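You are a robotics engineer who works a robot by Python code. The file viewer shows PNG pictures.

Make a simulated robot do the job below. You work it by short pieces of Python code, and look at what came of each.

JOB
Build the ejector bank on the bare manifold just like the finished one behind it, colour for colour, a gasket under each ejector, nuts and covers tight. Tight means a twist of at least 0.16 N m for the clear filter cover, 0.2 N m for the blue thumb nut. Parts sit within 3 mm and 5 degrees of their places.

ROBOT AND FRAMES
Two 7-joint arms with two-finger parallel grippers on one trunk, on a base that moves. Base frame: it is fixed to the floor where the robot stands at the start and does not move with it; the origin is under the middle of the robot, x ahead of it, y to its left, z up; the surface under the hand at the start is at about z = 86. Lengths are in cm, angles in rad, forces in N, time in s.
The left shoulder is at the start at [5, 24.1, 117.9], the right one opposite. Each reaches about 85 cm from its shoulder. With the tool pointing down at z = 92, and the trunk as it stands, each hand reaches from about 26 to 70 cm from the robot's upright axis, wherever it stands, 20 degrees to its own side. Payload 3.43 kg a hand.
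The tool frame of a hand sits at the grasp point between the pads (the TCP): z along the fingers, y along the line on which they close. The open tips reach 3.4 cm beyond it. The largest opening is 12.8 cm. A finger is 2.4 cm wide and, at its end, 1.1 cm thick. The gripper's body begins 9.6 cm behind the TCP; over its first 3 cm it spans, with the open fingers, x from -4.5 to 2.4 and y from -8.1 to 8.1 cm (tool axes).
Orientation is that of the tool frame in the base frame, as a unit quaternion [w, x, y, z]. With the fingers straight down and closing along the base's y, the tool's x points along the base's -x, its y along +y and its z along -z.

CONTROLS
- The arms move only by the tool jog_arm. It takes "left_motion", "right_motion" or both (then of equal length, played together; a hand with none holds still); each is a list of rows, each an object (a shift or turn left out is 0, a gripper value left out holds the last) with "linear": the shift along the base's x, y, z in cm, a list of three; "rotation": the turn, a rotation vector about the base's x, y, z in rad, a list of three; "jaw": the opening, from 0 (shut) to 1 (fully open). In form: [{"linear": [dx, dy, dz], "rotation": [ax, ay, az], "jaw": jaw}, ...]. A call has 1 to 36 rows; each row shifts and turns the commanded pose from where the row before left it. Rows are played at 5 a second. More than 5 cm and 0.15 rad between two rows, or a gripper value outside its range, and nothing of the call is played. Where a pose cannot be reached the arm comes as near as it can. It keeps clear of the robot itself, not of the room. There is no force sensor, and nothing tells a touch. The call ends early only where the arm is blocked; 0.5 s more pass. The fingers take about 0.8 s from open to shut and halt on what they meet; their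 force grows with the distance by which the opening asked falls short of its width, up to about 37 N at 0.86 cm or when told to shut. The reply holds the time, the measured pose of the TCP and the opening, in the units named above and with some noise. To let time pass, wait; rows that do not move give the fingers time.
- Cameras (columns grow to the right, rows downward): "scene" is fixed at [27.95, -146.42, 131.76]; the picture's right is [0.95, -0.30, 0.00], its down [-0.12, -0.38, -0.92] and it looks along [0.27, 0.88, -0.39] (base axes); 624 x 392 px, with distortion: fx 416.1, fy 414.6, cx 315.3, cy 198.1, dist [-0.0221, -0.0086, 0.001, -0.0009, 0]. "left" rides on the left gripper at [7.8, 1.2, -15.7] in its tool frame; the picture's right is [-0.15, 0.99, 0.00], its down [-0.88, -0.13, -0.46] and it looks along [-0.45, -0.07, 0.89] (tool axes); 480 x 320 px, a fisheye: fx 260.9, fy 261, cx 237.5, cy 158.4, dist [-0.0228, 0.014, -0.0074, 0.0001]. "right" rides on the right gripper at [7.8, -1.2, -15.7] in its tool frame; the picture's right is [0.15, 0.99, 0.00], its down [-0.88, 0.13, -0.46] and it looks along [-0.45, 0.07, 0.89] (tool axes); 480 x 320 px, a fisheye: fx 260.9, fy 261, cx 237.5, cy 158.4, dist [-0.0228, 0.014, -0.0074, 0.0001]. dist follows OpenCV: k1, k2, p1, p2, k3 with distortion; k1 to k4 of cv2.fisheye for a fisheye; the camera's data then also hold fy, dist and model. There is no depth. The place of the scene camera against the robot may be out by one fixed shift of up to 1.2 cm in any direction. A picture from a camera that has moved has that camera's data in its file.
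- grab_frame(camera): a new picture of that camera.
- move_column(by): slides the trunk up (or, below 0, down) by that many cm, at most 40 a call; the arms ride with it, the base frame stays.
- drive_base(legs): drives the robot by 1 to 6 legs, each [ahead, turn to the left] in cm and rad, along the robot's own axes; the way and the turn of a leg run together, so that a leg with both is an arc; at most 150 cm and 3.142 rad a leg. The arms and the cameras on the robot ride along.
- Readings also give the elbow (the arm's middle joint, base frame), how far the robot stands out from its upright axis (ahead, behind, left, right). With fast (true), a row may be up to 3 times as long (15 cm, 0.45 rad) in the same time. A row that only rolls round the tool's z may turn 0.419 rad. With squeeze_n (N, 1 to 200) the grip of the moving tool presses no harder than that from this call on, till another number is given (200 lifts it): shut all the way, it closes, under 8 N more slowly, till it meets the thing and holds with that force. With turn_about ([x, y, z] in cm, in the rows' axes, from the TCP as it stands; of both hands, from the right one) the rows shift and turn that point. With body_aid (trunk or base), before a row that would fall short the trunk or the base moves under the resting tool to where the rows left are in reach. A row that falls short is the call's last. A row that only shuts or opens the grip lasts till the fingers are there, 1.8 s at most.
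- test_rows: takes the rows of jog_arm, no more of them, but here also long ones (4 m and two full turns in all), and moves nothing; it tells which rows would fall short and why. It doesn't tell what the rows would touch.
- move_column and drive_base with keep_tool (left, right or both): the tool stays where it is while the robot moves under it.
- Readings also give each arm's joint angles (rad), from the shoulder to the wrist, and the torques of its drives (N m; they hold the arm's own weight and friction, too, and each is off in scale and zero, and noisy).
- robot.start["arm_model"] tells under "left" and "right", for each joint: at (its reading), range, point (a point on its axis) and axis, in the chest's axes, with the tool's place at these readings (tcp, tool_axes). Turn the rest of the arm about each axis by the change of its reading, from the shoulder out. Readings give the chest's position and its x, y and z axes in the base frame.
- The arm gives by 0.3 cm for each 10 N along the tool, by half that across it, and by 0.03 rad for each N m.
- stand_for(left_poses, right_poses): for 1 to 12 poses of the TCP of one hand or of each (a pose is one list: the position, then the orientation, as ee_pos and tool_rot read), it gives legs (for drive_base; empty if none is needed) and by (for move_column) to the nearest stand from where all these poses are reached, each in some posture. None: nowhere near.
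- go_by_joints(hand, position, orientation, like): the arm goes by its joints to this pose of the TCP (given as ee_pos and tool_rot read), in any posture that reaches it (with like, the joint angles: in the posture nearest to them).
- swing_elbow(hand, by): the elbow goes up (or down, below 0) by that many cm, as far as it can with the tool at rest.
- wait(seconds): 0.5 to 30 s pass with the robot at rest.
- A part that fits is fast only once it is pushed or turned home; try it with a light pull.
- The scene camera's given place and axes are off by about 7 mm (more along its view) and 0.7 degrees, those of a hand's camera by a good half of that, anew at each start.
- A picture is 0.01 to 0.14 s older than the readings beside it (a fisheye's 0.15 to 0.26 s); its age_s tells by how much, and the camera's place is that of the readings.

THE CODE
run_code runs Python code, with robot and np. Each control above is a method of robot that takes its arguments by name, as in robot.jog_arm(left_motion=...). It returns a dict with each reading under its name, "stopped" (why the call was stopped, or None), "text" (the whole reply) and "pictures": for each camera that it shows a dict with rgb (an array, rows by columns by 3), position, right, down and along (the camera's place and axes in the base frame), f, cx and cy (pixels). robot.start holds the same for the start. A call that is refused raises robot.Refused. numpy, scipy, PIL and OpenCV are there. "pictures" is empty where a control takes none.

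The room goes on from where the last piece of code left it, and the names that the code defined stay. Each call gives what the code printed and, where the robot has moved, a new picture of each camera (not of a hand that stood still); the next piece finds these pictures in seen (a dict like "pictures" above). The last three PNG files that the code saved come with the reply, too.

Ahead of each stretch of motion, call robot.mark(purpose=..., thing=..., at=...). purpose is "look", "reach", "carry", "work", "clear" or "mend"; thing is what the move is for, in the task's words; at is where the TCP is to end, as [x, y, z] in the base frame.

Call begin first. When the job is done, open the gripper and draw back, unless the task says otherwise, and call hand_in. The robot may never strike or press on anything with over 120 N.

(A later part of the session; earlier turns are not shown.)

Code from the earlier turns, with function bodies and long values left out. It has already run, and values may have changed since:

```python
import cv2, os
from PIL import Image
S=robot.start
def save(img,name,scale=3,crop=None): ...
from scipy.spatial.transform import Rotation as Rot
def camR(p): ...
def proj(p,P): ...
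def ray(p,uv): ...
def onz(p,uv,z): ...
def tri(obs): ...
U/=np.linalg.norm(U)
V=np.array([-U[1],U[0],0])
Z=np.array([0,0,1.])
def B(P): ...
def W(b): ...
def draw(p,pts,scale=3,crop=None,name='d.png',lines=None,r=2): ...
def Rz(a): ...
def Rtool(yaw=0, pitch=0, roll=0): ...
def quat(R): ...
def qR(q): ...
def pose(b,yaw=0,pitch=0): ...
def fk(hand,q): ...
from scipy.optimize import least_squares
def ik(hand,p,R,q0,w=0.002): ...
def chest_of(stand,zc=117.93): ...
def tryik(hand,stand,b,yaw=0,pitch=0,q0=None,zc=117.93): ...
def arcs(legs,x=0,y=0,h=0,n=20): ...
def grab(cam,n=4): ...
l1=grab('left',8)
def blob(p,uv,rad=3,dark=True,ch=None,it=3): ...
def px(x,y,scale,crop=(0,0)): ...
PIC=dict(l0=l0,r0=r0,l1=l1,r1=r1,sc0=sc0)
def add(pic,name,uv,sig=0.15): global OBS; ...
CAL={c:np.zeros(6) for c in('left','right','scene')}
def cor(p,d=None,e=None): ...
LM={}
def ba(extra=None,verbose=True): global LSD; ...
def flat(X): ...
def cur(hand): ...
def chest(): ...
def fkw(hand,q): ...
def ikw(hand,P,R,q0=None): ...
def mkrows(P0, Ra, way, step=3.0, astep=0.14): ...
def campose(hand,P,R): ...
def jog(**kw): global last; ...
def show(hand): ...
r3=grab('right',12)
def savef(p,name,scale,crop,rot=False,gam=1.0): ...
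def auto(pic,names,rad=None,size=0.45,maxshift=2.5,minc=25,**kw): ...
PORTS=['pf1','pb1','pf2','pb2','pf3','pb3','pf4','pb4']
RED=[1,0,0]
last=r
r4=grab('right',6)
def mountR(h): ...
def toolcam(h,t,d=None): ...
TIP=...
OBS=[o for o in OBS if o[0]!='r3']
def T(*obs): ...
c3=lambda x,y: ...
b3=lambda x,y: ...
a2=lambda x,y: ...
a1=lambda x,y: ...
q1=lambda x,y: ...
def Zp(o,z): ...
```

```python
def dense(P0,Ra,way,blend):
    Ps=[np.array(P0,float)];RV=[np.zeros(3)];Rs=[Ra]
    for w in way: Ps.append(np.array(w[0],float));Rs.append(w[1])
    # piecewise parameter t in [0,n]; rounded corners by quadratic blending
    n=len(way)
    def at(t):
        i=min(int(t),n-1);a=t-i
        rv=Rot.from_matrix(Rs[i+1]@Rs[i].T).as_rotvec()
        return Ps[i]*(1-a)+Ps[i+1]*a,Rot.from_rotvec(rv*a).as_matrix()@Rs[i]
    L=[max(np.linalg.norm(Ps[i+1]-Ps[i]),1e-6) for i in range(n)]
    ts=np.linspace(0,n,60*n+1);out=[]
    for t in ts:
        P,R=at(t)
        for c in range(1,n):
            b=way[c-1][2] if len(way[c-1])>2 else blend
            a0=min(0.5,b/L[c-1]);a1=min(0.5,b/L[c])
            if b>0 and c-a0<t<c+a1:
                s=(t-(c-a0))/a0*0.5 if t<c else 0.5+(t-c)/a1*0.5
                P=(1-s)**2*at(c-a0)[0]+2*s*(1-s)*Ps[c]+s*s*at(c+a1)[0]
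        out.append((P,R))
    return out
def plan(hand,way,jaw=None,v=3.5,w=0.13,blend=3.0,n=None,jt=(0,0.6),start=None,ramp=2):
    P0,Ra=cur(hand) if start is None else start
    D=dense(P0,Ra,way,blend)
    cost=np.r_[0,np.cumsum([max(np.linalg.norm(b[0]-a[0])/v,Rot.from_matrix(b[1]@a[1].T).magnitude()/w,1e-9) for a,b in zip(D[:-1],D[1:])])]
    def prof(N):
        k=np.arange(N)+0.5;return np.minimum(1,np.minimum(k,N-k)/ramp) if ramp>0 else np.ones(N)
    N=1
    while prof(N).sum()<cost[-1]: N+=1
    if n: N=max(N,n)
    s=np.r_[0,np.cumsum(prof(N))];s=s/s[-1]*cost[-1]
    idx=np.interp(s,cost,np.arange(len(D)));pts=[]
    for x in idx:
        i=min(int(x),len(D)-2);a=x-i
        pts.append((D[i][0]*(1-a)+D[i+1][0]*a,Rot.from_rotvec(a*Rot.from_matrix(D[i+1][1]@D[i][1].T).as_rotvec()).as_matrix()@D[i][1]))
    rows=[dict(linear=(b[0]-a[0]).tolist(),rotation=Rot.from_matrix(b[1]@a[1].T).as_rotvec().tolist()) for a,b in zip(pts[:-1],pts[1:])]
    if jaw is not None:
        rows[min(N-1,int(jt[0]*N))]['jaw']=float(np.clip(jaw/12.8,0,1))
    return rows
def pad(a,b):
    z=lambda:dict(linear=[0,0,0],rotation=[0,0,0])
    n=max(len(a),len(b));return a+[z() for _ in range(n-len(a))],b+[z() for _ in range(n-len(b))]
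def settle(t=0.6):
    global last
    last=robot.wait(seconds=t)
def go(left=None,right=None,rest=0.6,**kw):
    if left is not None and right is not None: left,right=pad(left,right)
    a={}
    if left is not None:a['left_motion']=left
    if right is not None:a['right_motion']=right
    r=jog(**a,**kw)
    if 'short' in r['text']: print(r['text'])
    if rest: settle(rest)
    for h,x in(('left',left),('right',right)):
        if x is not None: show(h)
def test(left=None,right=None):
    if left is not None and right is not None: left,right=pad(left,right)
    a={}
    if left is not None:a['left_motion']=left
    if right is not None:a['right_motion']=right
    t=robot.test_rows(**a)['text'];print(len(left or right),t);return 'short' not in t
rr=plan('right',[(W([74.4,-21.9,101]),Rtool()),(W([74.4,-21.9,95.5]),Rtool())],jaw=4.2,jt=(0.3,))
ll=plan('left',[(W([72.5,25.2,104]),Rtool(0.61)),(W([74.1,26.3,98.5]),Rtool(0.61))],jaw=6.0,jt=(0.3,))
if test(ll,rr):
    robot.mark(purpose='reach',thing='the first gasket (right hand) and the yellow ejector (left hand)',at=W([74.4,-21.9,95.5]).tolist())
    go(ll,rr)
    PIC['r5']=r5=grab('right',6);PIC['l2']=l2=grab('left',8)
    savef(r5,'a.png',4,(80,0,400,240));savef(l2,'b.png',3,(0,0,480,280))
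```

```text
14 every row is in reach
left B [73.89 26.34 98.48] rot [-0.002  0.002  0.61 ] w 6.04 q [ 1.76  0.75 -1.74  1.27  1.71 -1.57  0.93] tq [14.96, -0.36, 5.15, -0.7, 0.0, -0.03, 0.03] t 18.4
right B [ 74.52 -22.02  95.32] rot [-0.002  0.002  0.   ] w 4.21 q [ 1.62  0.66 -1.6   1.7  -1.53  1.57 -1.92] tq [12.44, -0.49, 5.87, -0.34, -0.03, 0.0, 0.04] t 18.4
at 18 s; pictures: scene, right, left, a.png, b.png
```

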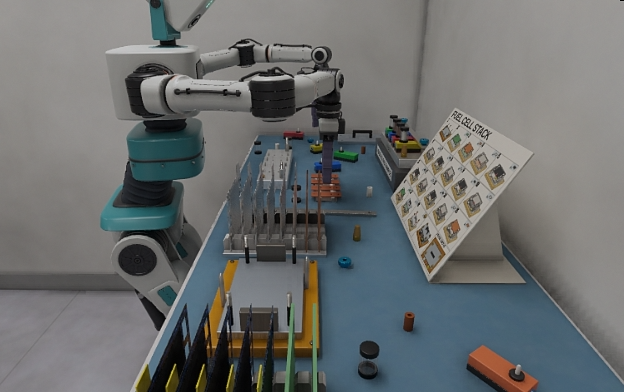

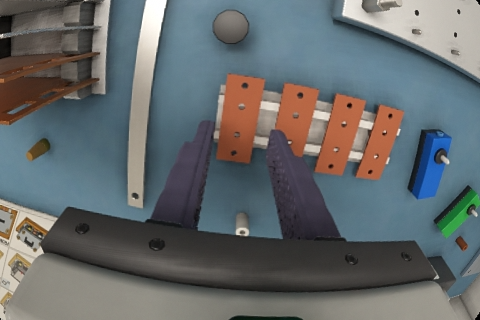

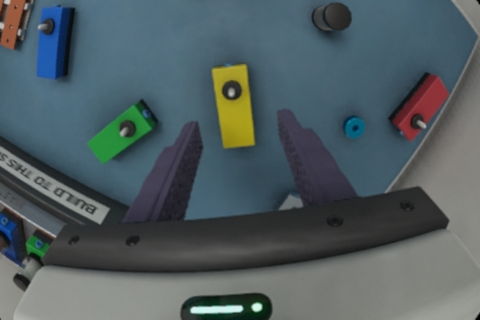

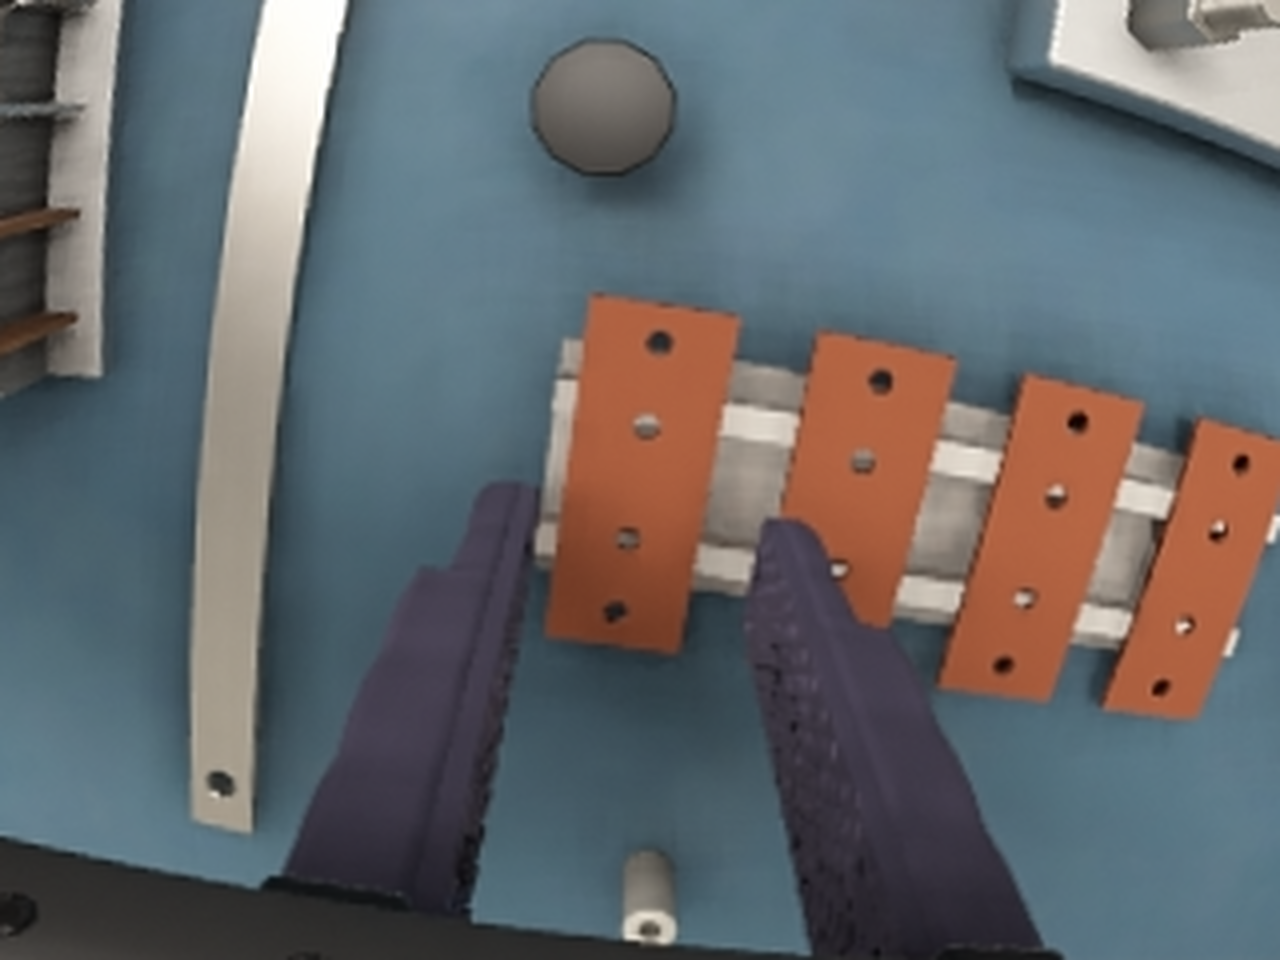

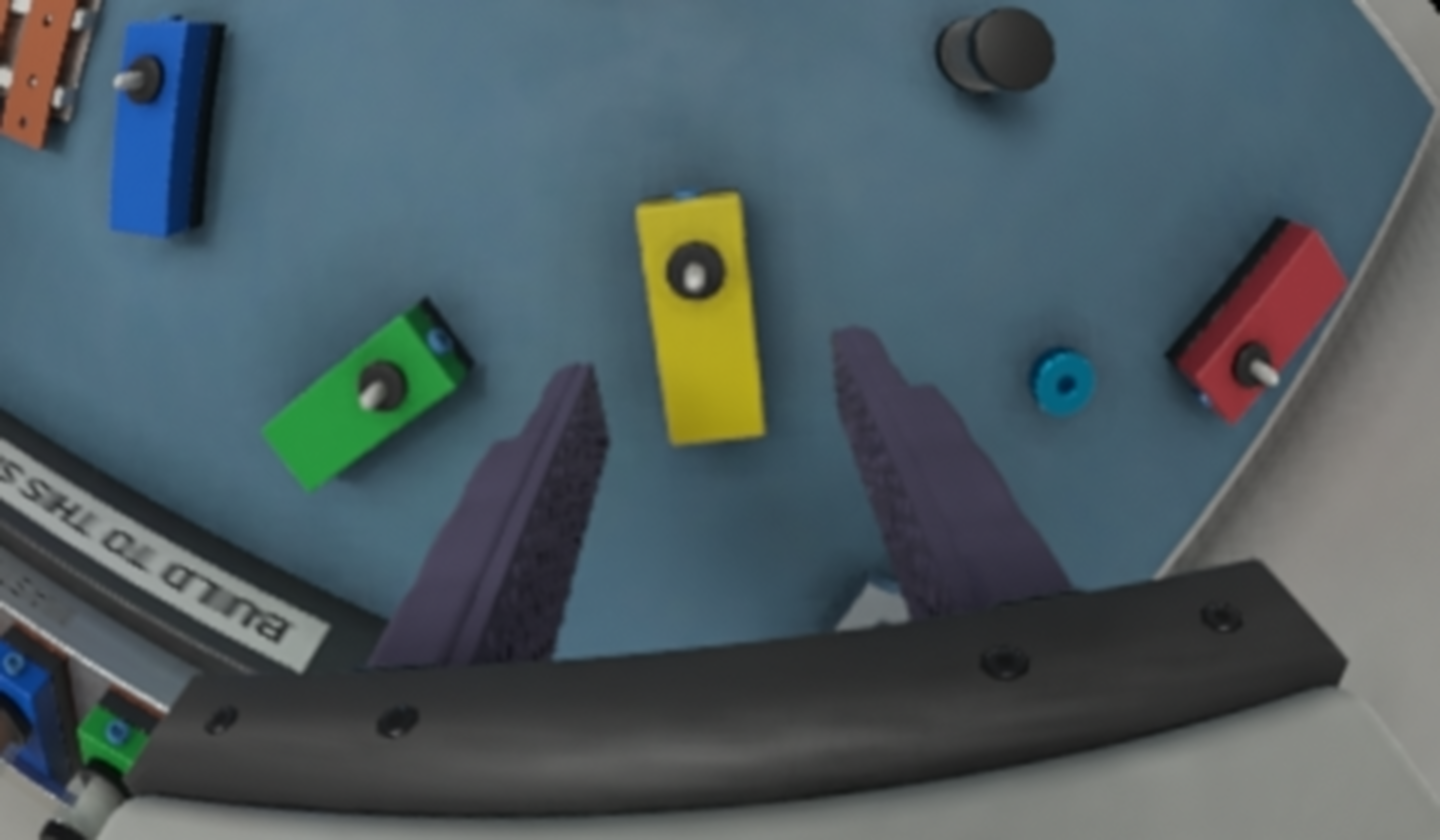

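```python
TM=dict(left=np.array([7.8,1.2,-15.7]),right=np.array([7.8,-1.2,-15.7]))
def tcp_from_cam(p):
    h=p['cam'];R=camR(p)@mountR(h).T;return p['position']-R@TM[h],R
for h,a,b,rows in(('left',l1,l2,ll),('right',r4,r5,rr)):
    Pa,Ra=tcp_from_cam(a);Pb,Rb=tcp_from_cam(b);cmd=np.sum([r_['linear'] for r_ in rows],0)
    print(h,'cmd',B(cmd),'cam',B(Pb-Pa),'now cam',B(Pb),'reading',B(cur(h)[0]),'fk',B(fkw(h,last[h+'_joint angles'])[0]),'rot cam',B(Rot.from_matrix(Rb@Rtool().T).as_rotvec()))
print(last['text'])
for k in PIC:
    if PIC[k]['cam']!='scene': print(k,B(tcp_from_cam(PIC[k])[0]),B(Rot.from_matrix(tcp_from_cam(PIC[k])[1]@Rtool().T).as_rotvec()))
```

```text
left cmd [ 13.986  28.818 -19.69 ] cam [ 13.815  28.741 -19.734] now cam [74.023 26.367 98.573] reading [73.892 26.339 98.48 ] fk [73.92  26.395 98.451] rot cam [-0.001  0.001  0.611]
right cmd [ -5.497  -3.936 -22.46 ] cam [ -5.556  -4.01  -22.656] now cam [ 74.637 -21.909  95.326] reading [ 74.519 -22.022  95.32 ] fk [ 74.522 -21.979  95.319] rot cam [-0.005  0.002 -0.001]
clock: 18.4
left_ee_pos: [78.38, 3.23, 98.48]
left_tool_rot: [-0.001, -0.154, 0.988, -0.001]
left_width: 6.04
left_joint angles: [1.756, 0.749, -1.738, 1.267, 1.714, -1.573, 0.932]
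left_joint torques: [14.96, -0.36, 5.15, -0.7, 0.0, -0.03, 0.03]
left_elbow: [52.9, 19.16, 121.64]
right_ee_pos: [64.63, -43.14, 95.32]
right_tool_rot: [-0.001, 0.15, 0.989, -0.001]
right_width: 4.21
right_joint angles: [1.625, 0.66, -1.602, 1.702, -1.529, 1.571, -1.915]
right_joint torques: [12.44, -0.49, 5.87, -0.34, -0.03, 0.0, 0.04]
right_elbow: [45.05, -65.75, 118.78]
trunk travel left (down, up): [-35.0, 5.1]
robot x, y, heading: [19.4, -20.81, -0.114]
stands out: [60.7, 28.0, 50.3, 47.7]
chest position: [19.36, -20.95, 117.6]
chest axes: [[0.9933, -0.1158, 0.0], [0.1158, 0.9933, 0.0], [0.0, 0.0, 1.0]]
l0 [ 33.751  15.886 118.456] [-0.001 -0.001  0.304]
r0 [ 45.796 -22.198 113.454] [-0.001  0.001  0.302]
l1 [ 60.208  -2.374 118.307] [-0.001  0.     0.187]
r1 [ 67.566 -41.54  113.476] [0.001 0.001 0.184]
r2 [ 70.159 -38.775 121.9  ] [0.001 0.    0.186]
r3 [ 80.148 -18.006 117.874] [ 0.026 -0.2    0.295]
r4 [ 80.193 -17.899 117.982] [ 0.029 -0.203  0.297]
r5 [ 74.637 -21.909  95.326] [-0.005  0.002 -0.001]
l2 [74.023 26.367 98.573] [-0.001  0.001  0.611]
at 18 s; pictures: none, as the robot has not moved
```

```python
_grab=grab
def grab(cam,n=6):
    p=_grab(cam,n)
    if cam!='scene': p['tcp']=cur(cam);p['width']=last[cam+'_width']
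    return p
for k,P in dict(l0=S['left_ee_pos'],r0=S['right_ee_pos'],l1=[56.66,-20.23,118.19],r1=[52.12,-59.85,113.62],r2=W([69.96,-38.95,122.0]),r4=[70.97,-40.86,117.96],r5=last['right_ee_pos'],l2=last['left_ee_pos']).items():
    PIC[k]['tcp']=(np.array(P,float),tcp_from_cam(PIC[k])[1])
add('r4','g1b',blob(r4,px(157,186,7,(205,0)),3,ch=RED),0.25)
a5=lambda x,y:px(x,y,4,(80,0))
for n,q in dict(g1f=(659,342),g1b=(614,610),g2f=(880,381),g3f=(1078,421),g3b=(1004,664),g4f=(1241,462),g4b=(1161,687)).items(): add('r5',n,blob(r5,a5(*q),4.5,ch=RED),0.3)
add('r5','barB',blob(r5,a5(219,783),5),0.4)
print(auto('r5',PORTS,minc=15))
add('l2','g4b',blob(l2,px(22,122,3),2.2,ch=RED),0.4)
# tops of the covers and holes of elements
add('l2','covD',blob(l2,px(1013,48,3),1,ch=RED)*0+px(1013,48,3),0.5);add('l1','covD',px(1211,366,4,(100,10)),0.5);add('r4','covD',px(1040,786,8,(340,0))+[-0.3,0],0.5)
add('r5','covB',a5(604,107),0.5);add('l1','covB',px(89,397,4,(100,10)),0.5);add('r2','covB',px(497,439,5,(220,0)),0.5);add('r1','covB',px(564,487,5,(230,20)),0.5)
add('r5','wh2',a5(650,929),0.5);add('l1','wh2',px(222,754,4,(100,10)),0.4);add('r4','wh2',px(83,557,7,(205,0))+[-0.3,0],0.4);add('r2','wh2',px(366,901,5,(220,0)),0.4)
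SIGE=np.array([0.001]*3+[0.05]*3)
s=ba(flat);print('cost A',s.cost)
for n in LM: print(n,B(LM[n]),LSD[n])
keep={k:PIC[k]['position'].copy() for k in PIC if 'tcp' in PIC[k]}
for k in keep: PIC[k]['position']=PIC[k]['tcp'][0]+PIC[k]['tcp'][1]@TM[PIC[k]['cam']]
s=ba(flat);print('cost B',s.cost)
for n in LM: print(n,B(LM[n]),LSD[n])
for k in keep: PIC[k]['position']=keep[k]
s=ba(flat,False)
```

```text
[('pb1', [1.86, 0.73], 152, np.True_), ('pf2', [1.51, 0.87], 148, np.True_), ('pb2', [1.58, 1.0], 148, np.True_)]
code11:21: RuntimeWarning: invalid value encountered in divide
  c=np.array([(w*xs).sum(),(w*ys).sum()])/w.sum()
Traceback (most recent call last):
  File "code27", line 20, in <module>
    s=ba(flat);print('cost A',s.cost)
  File "code12", line 28, in ba
    s=least_squares(f,x0,x_scale='jac',loss='soft_l1',f_scale=2.0)
ValueError: Initial guess is outside of provided bounds
at 18 s; pictures: none, as the robot has not moved
```

```python
add('l2','covD',px(1013,48,3),0.5)
s=ba(flat);print('cost A',s.cost)
for n in LM: print(n,B(LM[n]),LSD[n])
keep={k:PIC[k]['position'].copy() for k in PIC if 'tcp' in PIC[k]}
for k in keep: PIC[k]['position']=PIC[k]['tcp'][0]+PIC[k]['tcp'][1]@TM[PIC[k]['cam']]
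s=ba(flat);print('cost B',s.cost)
for n in LM: print(n,B(LM[n]),LSD[n])
for k in keep: PIC[k]['position']=keep[k]
s=ba(flat,False)
```

```text
left rot mrad [-5.129  0.565 -7.951] t [-0.006  0.596  0.065] sd [2.446 2.316 1.844] [0.169 0.214 0.196]
right rot mrad [1.406 2.317 2.   ] t [-0.02   0.068 -0.172] sd [1.875 1.645 1.723] [0.161 0.177 0.194]
scene rot mrad [ 0. -0. -0.] t [0. 0. 0.] sd [10. 10. 10.] [0.8 0.8 0.8]
  l0 5 rms 0.17 max 0.42 barA e [-0.1  0.3  0.4] [-0.01  0.01 -0.01]
  l1 18 rms 0.09 max 0.36 covB e [-0.  -0.3 -0.3] [ 0.   -0.01  0.01]
  l2 2 rms 0.05 max 0.10 g4b e [ 0.  -0.1  0.1] [0.01 0.   0.  ]
  r0 10 rms 0.08 max 0.17 g4f e [ 0.2 -0.7 -0.7] [0.04 0.   0.02]
  r1 14 rms 0.13 max 0.57 covB e [-0.6 -0.5 -0.7] [ 0.07 -0.03 -0.02]
  r2 11 rms 0.11 max 0.34 covB e [ 0.9  0.7 -0.3] [-0.04  0.07  0.02]
  r4 14 rms 0.05 max 0.11 g1b e [0.3 0.8 0.2] [-0.05  0.01  0.01]
  r5 13 rms 0.08 max 0.15 g3f e [-0.5  0.1  0.8] [-0.   -0.02 -0.04]
cost A 20.231819092415872
barA [ 56.77  -30.429  87.168] [0.164 0.16  0.23 ]
pb1 [60.041 -7.028 89.392] [0.16  0.159 0.22 ]
pb2 [60.046 -1.051 89.392] [0.161 0.162 0.22 ]
pb3 [60.045  4.934 89.392] [0.163 0.165 0.22 ]
pb4 [60.052 10.926 89.392] [0.165 0.169 0.22 ]
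pf1 [57.247 -7.024 89.391] [0.16  0.159 0.22 ]
pf2 [57.252 -1.052 89.391] [0.161 0.161 0.22 ]
pf3 [57.256  4.929 89.392] [0.162 0.164 0.22 ]
pf4 [57.25  10.923 89.392] [0.164 0.168 0.22 ]
barB [ 85.608 -32.718  87.203] [0.177 0.175 0.25 ]
g1f [ 71.166 -21.829  87.968] [0.169 0.166 0.25 ]
g2b [ 77.999 -16.66   87.885] [0.177 0.171 0.27 ]
g2f [ 71.186 -16.652  87.967] [0.166 0.165 0.246]
g3b [ 77.985 -11.48   87.916] [0.175 0.17  0.243]
g3f [ 71.192 -11.463  87.948] [0.166 0.165 0.234]
g4b [77.985 -6.299 87.925] [0.174 0.167 0.226]
g4f [71.183 -6.291 87.966] [0.167 0.167 0.233]
covB [ 66.145 -23.726  90.63 ] [0.165 0.165 0.253]
covD [61.222 30.147 90.614] [0.179 0.182 0.283]
g1b [ 77.998 -21.879  87.865] [0.183 0.171 0.306]
wh2 [ 87.178 -19.581  89.131] [0.197 0.176 0.263]
left rot mrad [-4.303 -0.546 -8.443] t [-0.074  0.488  0.108] sd [2.437 2.327 1.873] [0.171 0.207 0.192]
right rot mrad [2.361 2.475 1.164] t [-0.116 -0.019  0.022] sd [1.881 1.649 1.743] [0.163 0.174 0.189]
scene rot mrad [-0.  0. -0.] t [-0. -0. -0.] sd [10. 10. 10.] [0.8 0.8 0.8]
  l0 5 rms 0.17 max 0.41 barA e [-0.6  0.8 -0.1] [-0.03 -0.01 -0.01]
  l1 18 rms 0.08 max 0.33 covB e [ 0.3 -0.8  0.2] [0.03 0.01 0.02]
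  l2 2 rms 0.06 max 0.08 g4b e [ 0.1 -0.1  0.1] [ 0.01  0.   -0.01]
  r0 10 rms 0.09 max 0.21 g2f e [ 0.6 -0.3 -0.5] [0.02 0.03 0.  ]
  r1 14 rms 0.13 max 0.54 covB e [-0.5  0.6 -0.6] [ 0.02  0.01 -0.09]
  r2 11 rms 0.11 max 0.33 covB e [ 0.7  0.1 -0.5] [ 0.    0.1  -0.01]
  r4 14 rms 0.06 max 0.13 g1b e [-0.1  0.2 -0. ] [-0.01 -0.03  0.05]
  r5 13 rms 0.07 max 0.14 g3f e [-0.4  0.2  0.9] [-0.03 -0.02 -0.02]
cost B 20.78717500546671
barA [ 56.621 -30.669  86.965] [0.163 0.162 0.224]
pb1 [59.881 -7.241 89.178] [0.159 0.161 0.214]
pb2 [59.88  -1.261 89.178] [0.159 0.164 0.214]
pb3 [59.875  4.727 89.178] [0.161 0.167 0.214]
pb4 [59.88  10.716 89.178] [0.163 0.171 0.214]
pf1 [57.084 -7.238 89.178] [0.159 0.161 0.214]
pf2 [57.084 -1.262 89.178] [0.159 0.163 0.214]
pf3 [57.086  4.72  89.179] [0.16  0.166 0.214]
pf4 [57.078 10.712 89.178] [0.162 0.17  0.214]
barB [ 85.49  -32.932  86.953] [0.176 0.177 0.244]
g1f [ 71.019 -22.043  87.762] [0.168 0.168 0.244]
g2b [ 77.837 -16.862  87.697] [0.175 0.173 0.265]
g2f [ 71.036 -16.861  87.748] [0.165 0.168 0.241]
g3b [ 77.827 -11.685  87.705] [0.174 0.172 0.237]
g3f [ 71.036 -11.672  87.733] [0.165 0.167 0.228]
g4b [77.822 -6.508 87.721] [0.173 0.169 0.22 ]
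g4f [71.024 -6.498 87.748] [0.165 0.169 0.227]
covB [ 66.004 -23.943  90.409] [0.163 0.167 0.247]
covD [61.03  30.012 90.323] [0.177 0.184 0.28 ]
g1b [ 77.844 -22.082  87.667] [0.182 0.173 0.302]
wh2 [ 87.04  -19.78   88.902] [0.196 0.179 0.258]
at 18 s; pictures: none, as the robot has not moved
```

```python
def blendpose(p):
    if 'tcp' in p and not p.get('blended'):
        Rc=tcp_from_cam(p)[1]
        p['pos_raw']=p['position'].copy();p['position']=0.5*(p['position']+p['tcp'][0]+Rc@TM[p['cam']]);p['blended']=True
    return p
for k in PIC: blendpose(PIC[k])
def grab(cam,n=6):
    p=_grab(cam,n)
    if cam!='scene': p['tcp']=cur(cam);p['width']=last[cam+'_width'];blendpose(p)
    return p
SIGE=np.array([0.001]*3+[0.04]*3)
s=ba(flat)
savef(r5,'a.png',10,(325,0,480,80));savef(r5,'b.png',12,(185,105,300,175),gam=0.7)
savef(l2,'c.png',10,(170,55,310,160),gam=0.8)
```

```text
left rot mrad [-4.632  0.07  -8.205] t [-0.044  0.582  0.082] sd [2.371 2.255 1.759] [0.164 0.203 0.187]
right rot mrad [1.851 2.424 1.49 ] t [-0.077  0.057 -0.077] sd [1.755 1.585 1.628] [0.153 0.167 0.185]
scene rot mrad [-0.  0. -0.] t [-0. -0. -0.] sd [10. 10. 10.] [0.8 0.8 0.8]
  l0 5 rms 0.17 max 0.41 barA e [-0.3  0.6  0.1] [-0.01 -0.   -0.01]
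  l1 18 rms 0.09 max 0.34 covB e [ 0.1 -0.7  0. ] [ 0.01 -0.    0.01]
  l2 2 rms 0.05 max 0.08 g4b e [ 0.  -0.1  0.1] [ 0.01  0.   -0.  ]
  r0 10 rms 0.08 max 0.19 g2f e [ 0.4 -0.6 -0.6] [0.02 0.01 0.01]
  r1 14 rms 0.13 max 0.55 covB e [-0.7 -0.1 -0.7] [ 0.04 -0.01 -0.05]
  r2 11 rms 0.11 max 0.32 covB e [ 1.   0.5 -0.4] [-0.01  0.07  0.01]
  r4 14 rms 0.06 max 0.13 g1b e [0.1 0.6 0.1] [-0.02 -0.01  0.02]
  r5 13 rms 0.07 max 0.15 g3f e [-0.5  0.2  0.9] [-0.01 -0.01 -0.03]
at 18 s; pictures: a.png, b.png, c.png
```

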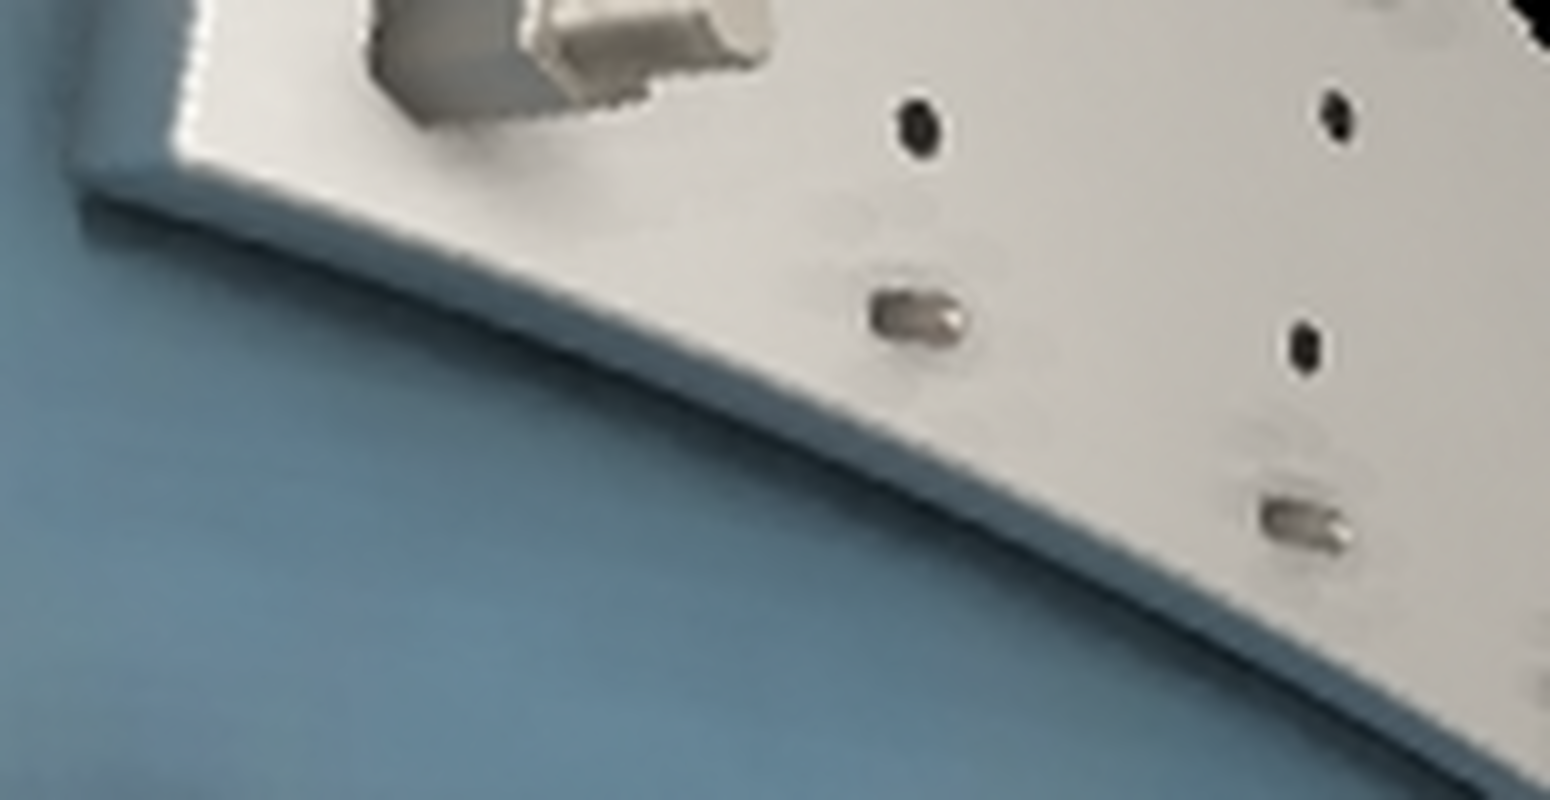

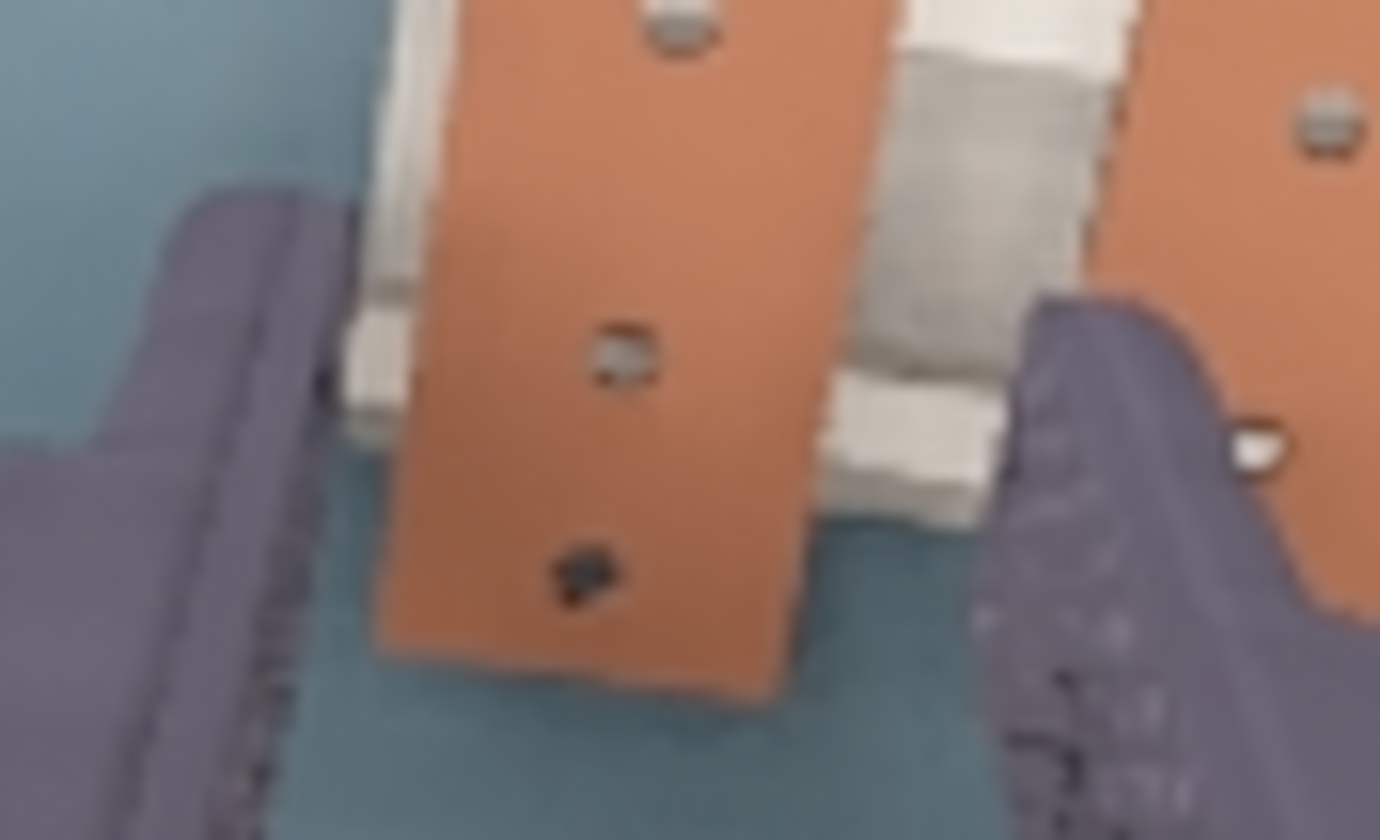

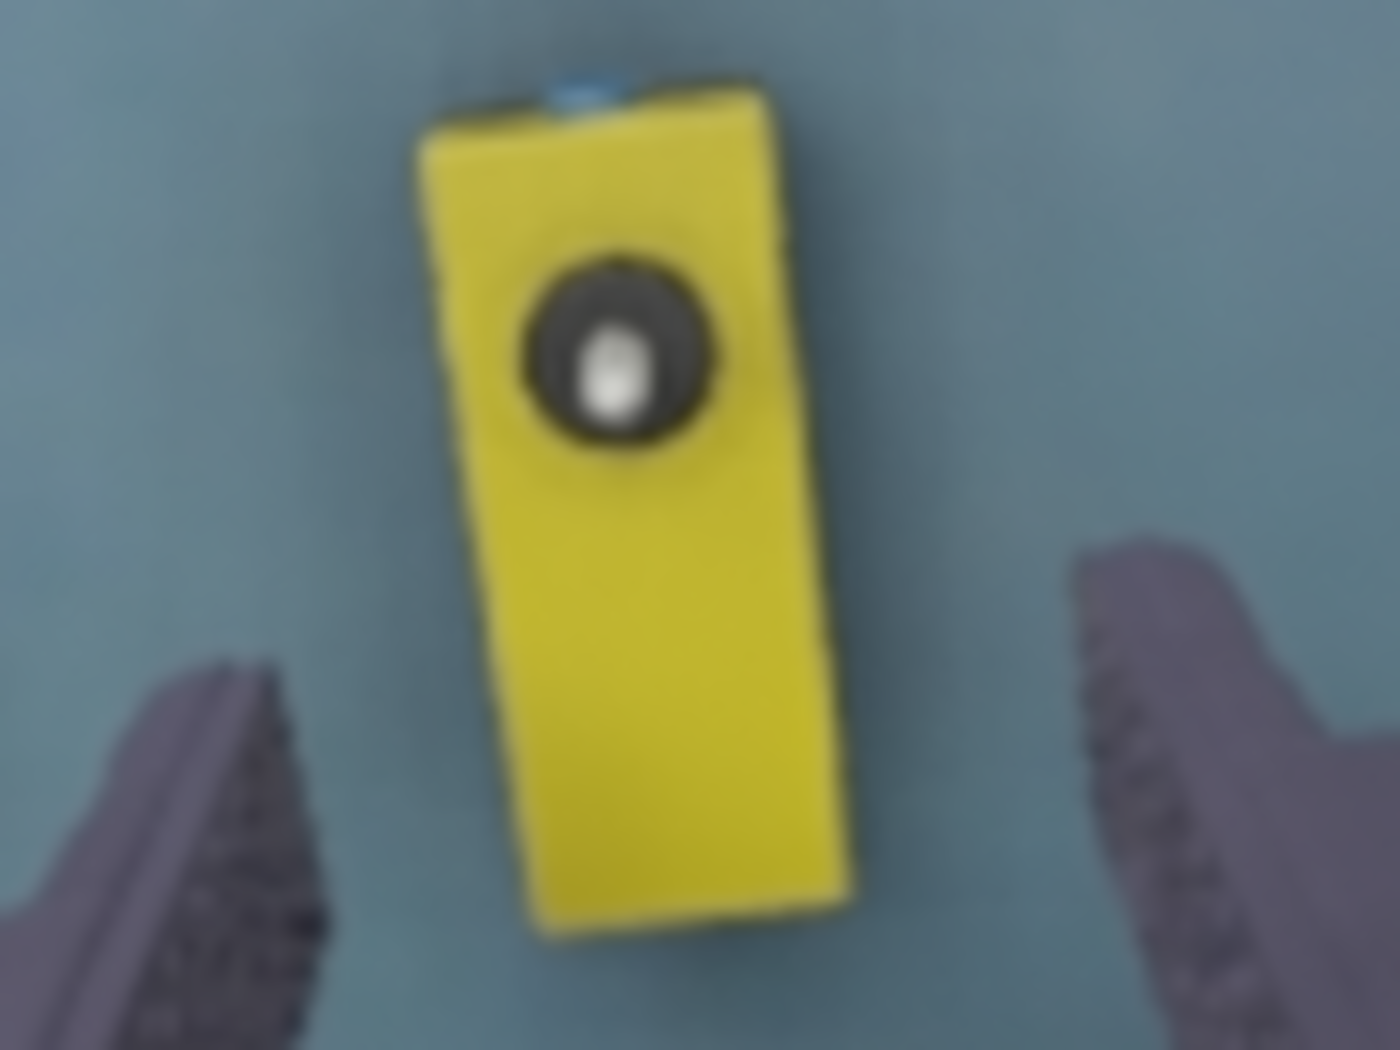

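```python
TIP2=dict(right=([px(*q,12,(185,105)) for q in[(352,203),(1035,300),(972,590)]],4.21,[(1,-1),(1,1),(-1,1)]),left=([px(*q,10,(170,55)) for q in[(272,662),(332,920),(1070,555),(1092,810)]],6.04,[(1,-1),(-1,-1),(1,1),(-1,1)]))
FT={}
for h in TIP:
    tc=toolcam(h,TM[h]+mountR(h)@CAL[h][3:])
    def f(x):
        P=[[x[0]+a*x[3],x[1]+b*(6.4+x[4]),x[2]] for a,b in[(1,-1),(-1,-1),(1,1),(-1,1)]]+[[x[0]+a*x[3],x[1]+b*(TIP2[h][1]/2+x[4]),x[2]] for a,b in TIP2[h][2]]
        return (proj(tc,P)-np.array(TIP[h]+TIP2[h][0])).ravel()
    s=least_squares(f,[0,0,3.4,1.1,0]);print(h,'tip centre in tool',s.x,s.fun.round(1));FT[h]=s.x
q=cor(r5)
for n in('pb1','pf1','g1f','g1b','g2f','g2b'):print(n,B(LM[n]))
zt=LM['pb1'][2]
def height(q,uv,xy):
    d=ray(q,uv)[0];t=((np.array(xy[:2])-q['position'][:2])@d[:2])/(d[:2]@d[:2]);X=q['position']+t*d;return X[2],np.linalg.norm(X[:2]-xy[:2])
pin=LM['pb1']+(LM['pb1']-LM['pf1'])/2.8*2.0
print('pin',B(pin),[height(q,px(*u,10,(325,0)),pin) for u in[(868,312),(968,322)]], [B(onz(q,px(*u,10,(325,0)),zt+0.3)[0]) for u in[(915,287),(912,342)]])
print('gasket corners',[B(onz(q,a5(*u),87.95)[0]).round(2) for u in[(591,293),(743,316),(680,654),(545,638)]])
print('holes',[B(onz(q,a5(*u),87.95)[0]).round(2) for u in[(659,342),(646,342),(673,343),(647,427),(627,539),(614,610)]])
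print('rails',[B(onz(q,a5(*u),87.75)[0]).round(2) for u in[(760,410),(757,441),(730,548),(728,576)]])
```

```text
right tip centre in tool [0.066 0.175 3.025 1.06  0.105] [ 0.2  0.1 -0.4 -0.3  0.6 -0.1 -0.8 -0.1  0.2  0.1  0.1  0.   0.1  0.2]
left tip centre in tool [0.142 0.062 2.964 1.097 0.046] [ 0.2 -0.1 -0.3 -1.1  0.1 -0.1  0.   0.4  0.2 -0.  -0.4 -0.2 -0.   0.1  0.1  1. ]
pb1 [59.99  -7.132 89.302]
pf1 [57.194 -7.13  89.302]
g1f [ 71.125 -21.934  87.879]
g1b [ 77.954 -21.977  87.785]
g2f [ 71.143 -16.753  87.873]
g2b [ 77.949 -16.757  87.808]
pin [61.987 -7.134 89.303] [(np.float64(88.98975229136198), np.float64(0.012676095982557834)), (np.float64(90.63645799687706), np.float64(0.0023447773416697382))] [array([61.654, -7.066, 89.602]), array([62.198, -6.98 , 89.602])]
gasket corners [array([ 70.21, -23.61,  87.95]), array([ 70.21, -20.2 ,  87.95]), array([ 78.8 , -20.2 ,  87.95]), array([ 78.85, -23.61,  87.95])]
holes [array([ 71.11, -21.95,  87.95]), array([ 71.15, -22.24,  87.95]), array([ 71.08, -21.64,  87.95]), array([ 73.12, -21.92,  87.95]), array([ 75.93, -21.97,  87.95]), array([ 77.83, -22.01,  87.95])]
rails [array([ 72.36, -19.39,  87.75]), array([ 73.11, -19.32,  87.75]), array([ 75.87, -19.46,  87.75]), array([ 76.6 , -19.37,  87.75])]
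at 18 s; pictures: none, as the robot has not moved
```

```python
def toolpose(p):
    q=cor(p);h=p['cam'];Rm=mountR(h)@Rot.from_rotvec(CAL[h][:3]).as_matrix();tm=TM[h]+mountR(h)@CAL[h][3:]
    R=camR(q)@Rm.T;P=q['position']-R@tm
    return P+R@np.array([FT[h][0],FT[h][1],0]),R
Pt,Rt=toolpose(r5);print(B(Pt),B(Rot.from_matrix(Rt@Rtool().T).as_rotvec()))
G1=W([74.49,-21.92,90.5])
robot.mark(purpose='reach',thing='the first gasket',at=G1.tolist())
rr=plan('right',[(G1+[0,0,2.0],Rtool(),0.6),(G1,Rtool())],jaw=3.85,jt=(0,),start=(Pt,Rt),v=1.2)
go(right=rr)
PIC['r6']=r6=grab('right');print(B(toolpose(r6)[0]))
savef(r6,'a.png',8,(170,60,330,190),gam=0.8)
```

```text
[ 74.503 -21.807  95.296] [-0.005  0.002 -0.001]
right B [ 74.55 -22.01  90.62] rot [0.004 0.003 0.   ] w 3.82 q [ 1.57  0.66 -1.67  1.7  -1.58  1.47 -1.92] tq [12.56, -0.13, 5.79, -0.08, -0.03, -0.02, 0.05] t 20.6
[ 74.56  -21.766  90.622]
at 21 s; pictures: scene, right, a.png
```

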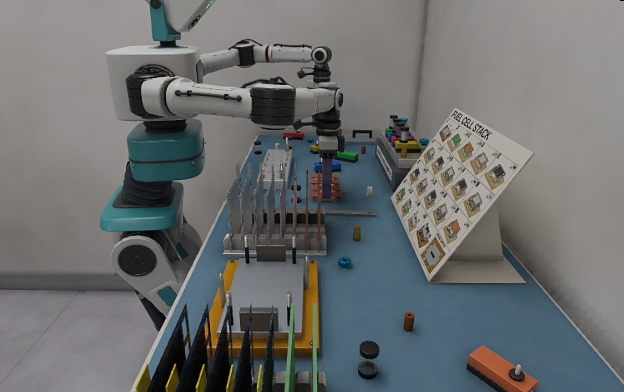

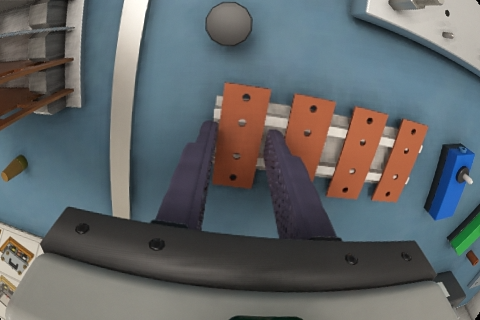

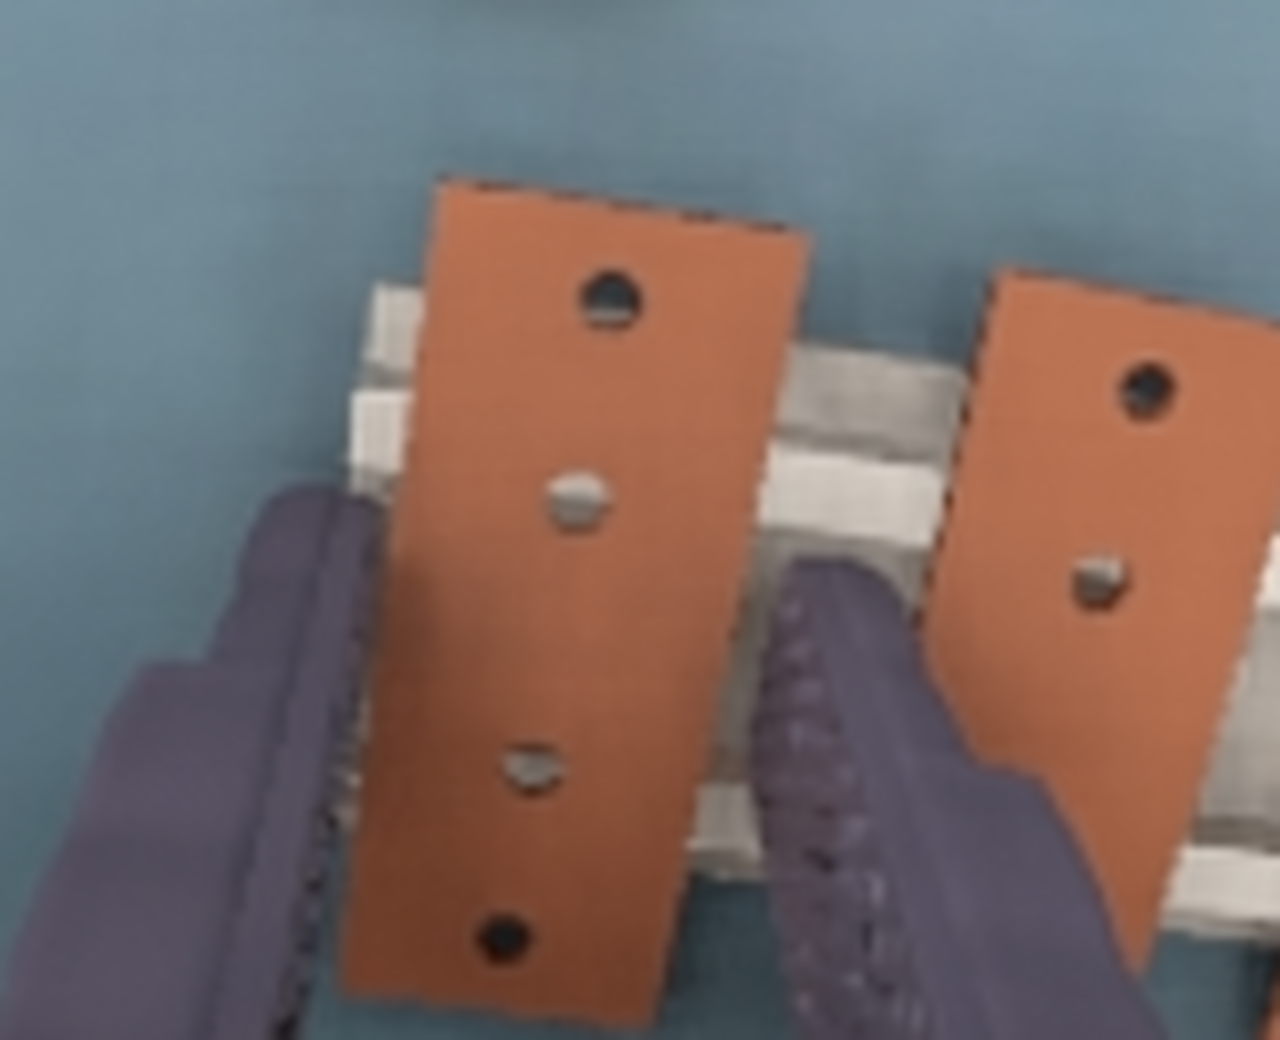

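```python
from scipy.ndimage import map_coordinates
def seg(a,b,n,trim=0.15):
    a=np.array(a,float);b=np.array(b,float);L=np.linalg.norm(b-a);t=np.linspace(trim/L,1-trim/L,n)
    return a+t[:,None]*(b-a),np.tile((b-a)/L,(n,1))
def circ(c,r,n,a0=0,a1=2*np.pi):
    a=np.linspace(a0,a1,n,endpoint=(a1-a0<6.2));return np.array(c)+r*np.stack([np.cos(a),np.sin(a),0*a],1),np.stack([-np.sin(a),np.cos(a),0*a],1)
def rect(L,Wd,z=0,nl=24,nw=10,sides='fblr'):
    # counter-clockwise from above: inside is on the left of the tangent
    c=[(-L/2,-Wd/2,z),(L/2,-Wd/2,z),(L/2,Wd/2,z),(-L/2,Wd/2,z)]
    d=dict(r=seg(c[0],c[1],nl),b=seg(c[1],c[2],nw),l=seg(c[2],c[3],nl),f=seg(c[3],c[0],nw))
    return [d[k] for k in sides]
def cat(parts): return np.vstack([p[0] for p in parts]),np.vstack([p[1] for p in parts])
def rev(p): return p[0],-p[1]
def edges(img,q,X,Tn,rng=3.0,ming=6,check=None):
    uv=proj(q,X);t=proj(q,X+0.02*Tn)-uv;t/=np.linalg.norm(t,axis=1,keepdims=True)
    n=np.stack([-t[:,1],t[:,0]],1)  # outward for a counter-clockwise outline seen from above
    s=np.arange(-rng-1,rng+1.01,0.125);keep=[];pts=[]
    for i in range(len(X)):
        if not(5<uv[i,0]<474 and 5<uv[i,1]<314): continue
        pr=0
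        for o in(-0.7,0,0.7):
            c=uv[i]+o*t[i]+s[:,None]*n[i];pr=pr+map_coordinates(img,[c[:,1],c[:,0]],order=3,prefilter=False)/3
        g=-(pr[8:]-pr[:-8]);sg=s[4:-4];j=g.argmax()
        if j<2 or j>len(g)-3 or g[j]<ming: continue
        lo=j;hi=j
        while lo>0 and g[lo-1]>0.6*g[j]: lo-=1
        while hi<len(g)-1 and g[hi+1]>0.6*g[j]: hi+=1
        w=g[lo:hi+1]-0.6*g[j];e=uv[i]+n[i]*(w@sg[lo:hi+1]/w.sum())
        if check is not None and not check(e,n[i]): continue
        keep.append(i);pts.append(e)
    return np.array(keep,int),np.array(pts),n[keep]
from scipy.ndimage import spline_filter
def chan(p,w): return spline_filter((p['f32']@np.array(w,float)).astype(float),3)
def fit(views,model,x0,free,rngs=(4,2,1.5),prior=None,name=None,scale=8,verbose=True):
    # views: list of (camera, channel image, check); model(x)->(points, tangents) in the cameras' frame
    x=np.array(x0,float);free=list(free)
    for rng in rngs:
        X,Tn=model(x);E=[edges(v[1],v[0],X,Tn,rng,check=v[2] if len(v)>2 else None) for v in views]
        def f(z):
            y=x.copy();y[free]=z;X,_=model(y)
            out=[((proj(v[0],X[k])-e)*n).sum(1) for v,(k,e,n) in zip(views,E) if len(k)]
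            if prior is not None: out.append(prior(y))
            return np.concatenate(out)
        s=least_squares(f,x[free],loss='cauchy',f_scale=0.35 if rng<3 else 0.8);x[free]=s.x
    if verbose: print('fit n',[len(e[0]) for e in E],'med %.2f'%np.median(np.abs(s.fun)),'x',x.round(3))
    if name:
        tiles=[]
        for v,(k,e,n) in zip(views,E):
            uv=proj(v[0],model(x)[0]);c0=np.clip(uv.min(0).astype(int)-12,0,None);c1=uv.max(0).astype(int)+13
            im=np.clip(255*(v[0]['rgb'][c0[1]:c1[1],c0[0]:c1[0]]/255.)**0.8,0,255).astype(np.uint8);im=cv2.resize(im,None,fx=scale,fy=scale,interpolation=cv2.INTER_CUBIC)
            for a in uv: cv2.circle(im,tuple(int(round(t)) for t in (a-c0+0.5)*scale-0.5),2,(0,255,255),-1)
            for a in e: cv2.circle(im,tuple(int(round(t)) for t in (a-c0+0.5)*scale-0.5),1,(255,0,255),-1)
            tiles.append(im)
        H=max(t.shape[0] for t in tiles);Image.fromarray(np.hstack([np.pad(t,((0,H-t.shape[0]),(0,0),(0,0))) for t in tiles])).save(name)
    return x
RB=np.stack([U,V,Z],1)
def place(parts,x,frame=None):
    # x: u,v,z,roll,pitch,yaw in the bench frame
    X,Tn=parts;R=Rot.from_euler('xyz',x[3:6]).as_matrix();X=X@R.T+x[:3];Tn=Tn@R.T
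    return X@RB.T,Tn@RB.T
def gasket(x):
    L,Wd,hr=x[6:9]
    return place(cat(rect(L,Wd)+[rev(circ((a,0,0),hr,12)) for a in(-3.4,-1.4,1.4,3.4)]),x)
OR=[1,-0.5,-0.5]
xg=fit([(cor(r6),chan(r6,OR))],gasket,[74.5,-21.92,87.95,0,0,0,8.6,3.4,0.3],[0,1,2,5,6,7,8],name='a.png')
xg5=fit([(cor(r5),chan(r5,OR))],gasket,[74.5,-21.92,87.95,0,0,0,8.6,3.4,0.3],[0,1,2,5,6,7,8])
print(B(toolpose(r6)[0]),B(Rot.from_matrix(toolpose(r6)[1]@Rtool().T).as_rotvec()))
print(auto('r6',PORTS+['g2f','g3f','g3b','g4f','g4b'],ch=RED,maxshift=3))
```

```text
fit n [116] med 0.10 x [ 74.585 -21.885  87.843   0.      0.     -0.002   8.609   3.388   0.262]
fit n [116] med 0.10 x [ 74.53  -21.942  87.881   0.      0.     -0.002   8.602   3.382   0.256]
[ 74.56  -21.766  90.622] [ 0.005  0.002 -0.001]
[('pb1', [0.24, 1.01], 145, np.True_), ('g2f', [0.42, 0.53], 133, np.True_), ('g3f', [0.21, 0.6], 157, np.True_), ('g3b', [0.36, 0.61], 133, np.True_), ('g4f', [0.04, 0.61], 146, np.True_), ('g4b', [0.14, 0.61], 135, np.True_)]
at 21 s; pictures: a.png
```

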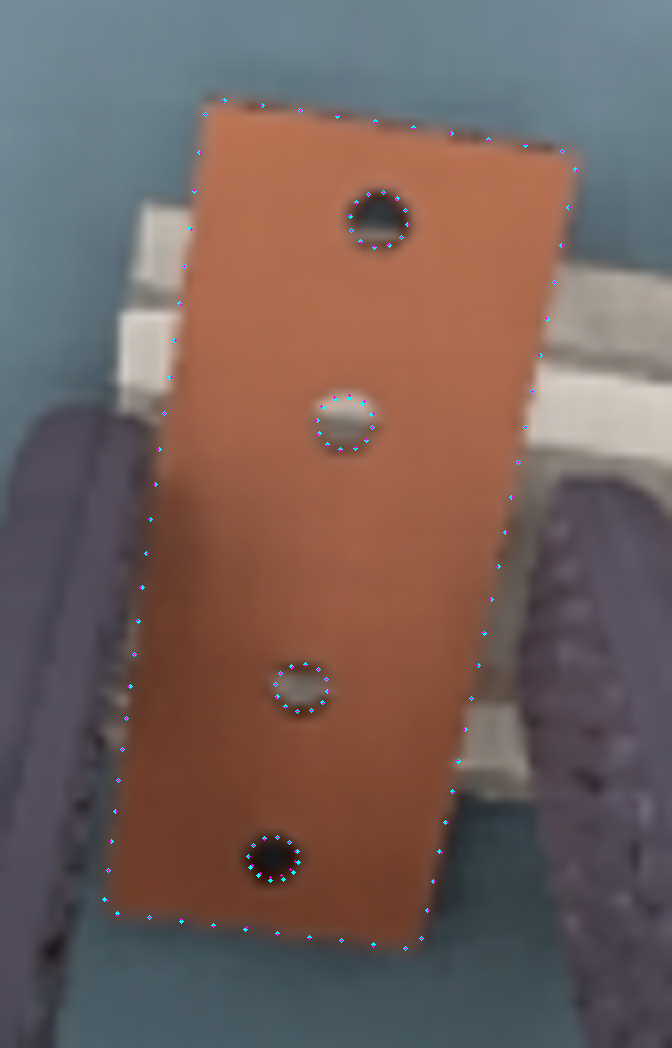

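```python
def row(d=(0,0,0),rv=(0,0,0),jaw=None):
    r_=dict(linear=[float(a) for a in W(np.array(d,float))],rotation=[float(a) for a in W(np.array(rv,float))])
    if jaw is not None: r_['jaw']=float(np.clip(jaw/12.8,0,1))
    return r_
robot.mark(purpose='reach',thing='the first gasket',at=W([74.55,-21.9,90.3]).tolist())
jog(right_motion=[row((0,-0.12,-0.32)),row(),row(jaw=0)],squeeze_n=12);show('right')
r7=grab('right',4);savef(r7,'a.png',8,(170,60,330,190),gam=0.8)
print(B(toolpose(r7)[0]))
xg=fit([(cor(r7),chan(r7,OR))],gasket,[74.5,-21.92,87.85,0,0,0,8.6,3.385,0.26],[0,1,2,3,4,5])
```

```text
right B [ 74.44 -22.14  90.4 ] rot [0.004 0.003 0.   ] w 3.34 q [ 1.57  0.66 -1.68  1.7  -1.58  1.46 -1.92] tq [12.31, 0.01, 5.79, -0.19, -0.04, -0.02, 0.04] t 21.9
[ 74.497 -21.946  90.411]
fit n [116] med 0.11 x [ 74.543 -21.944  87.848   0.012  -0.007  -0.001   8.6     3.385   0.26 ]
at 22 s; pictures: scene, right, a.png
```

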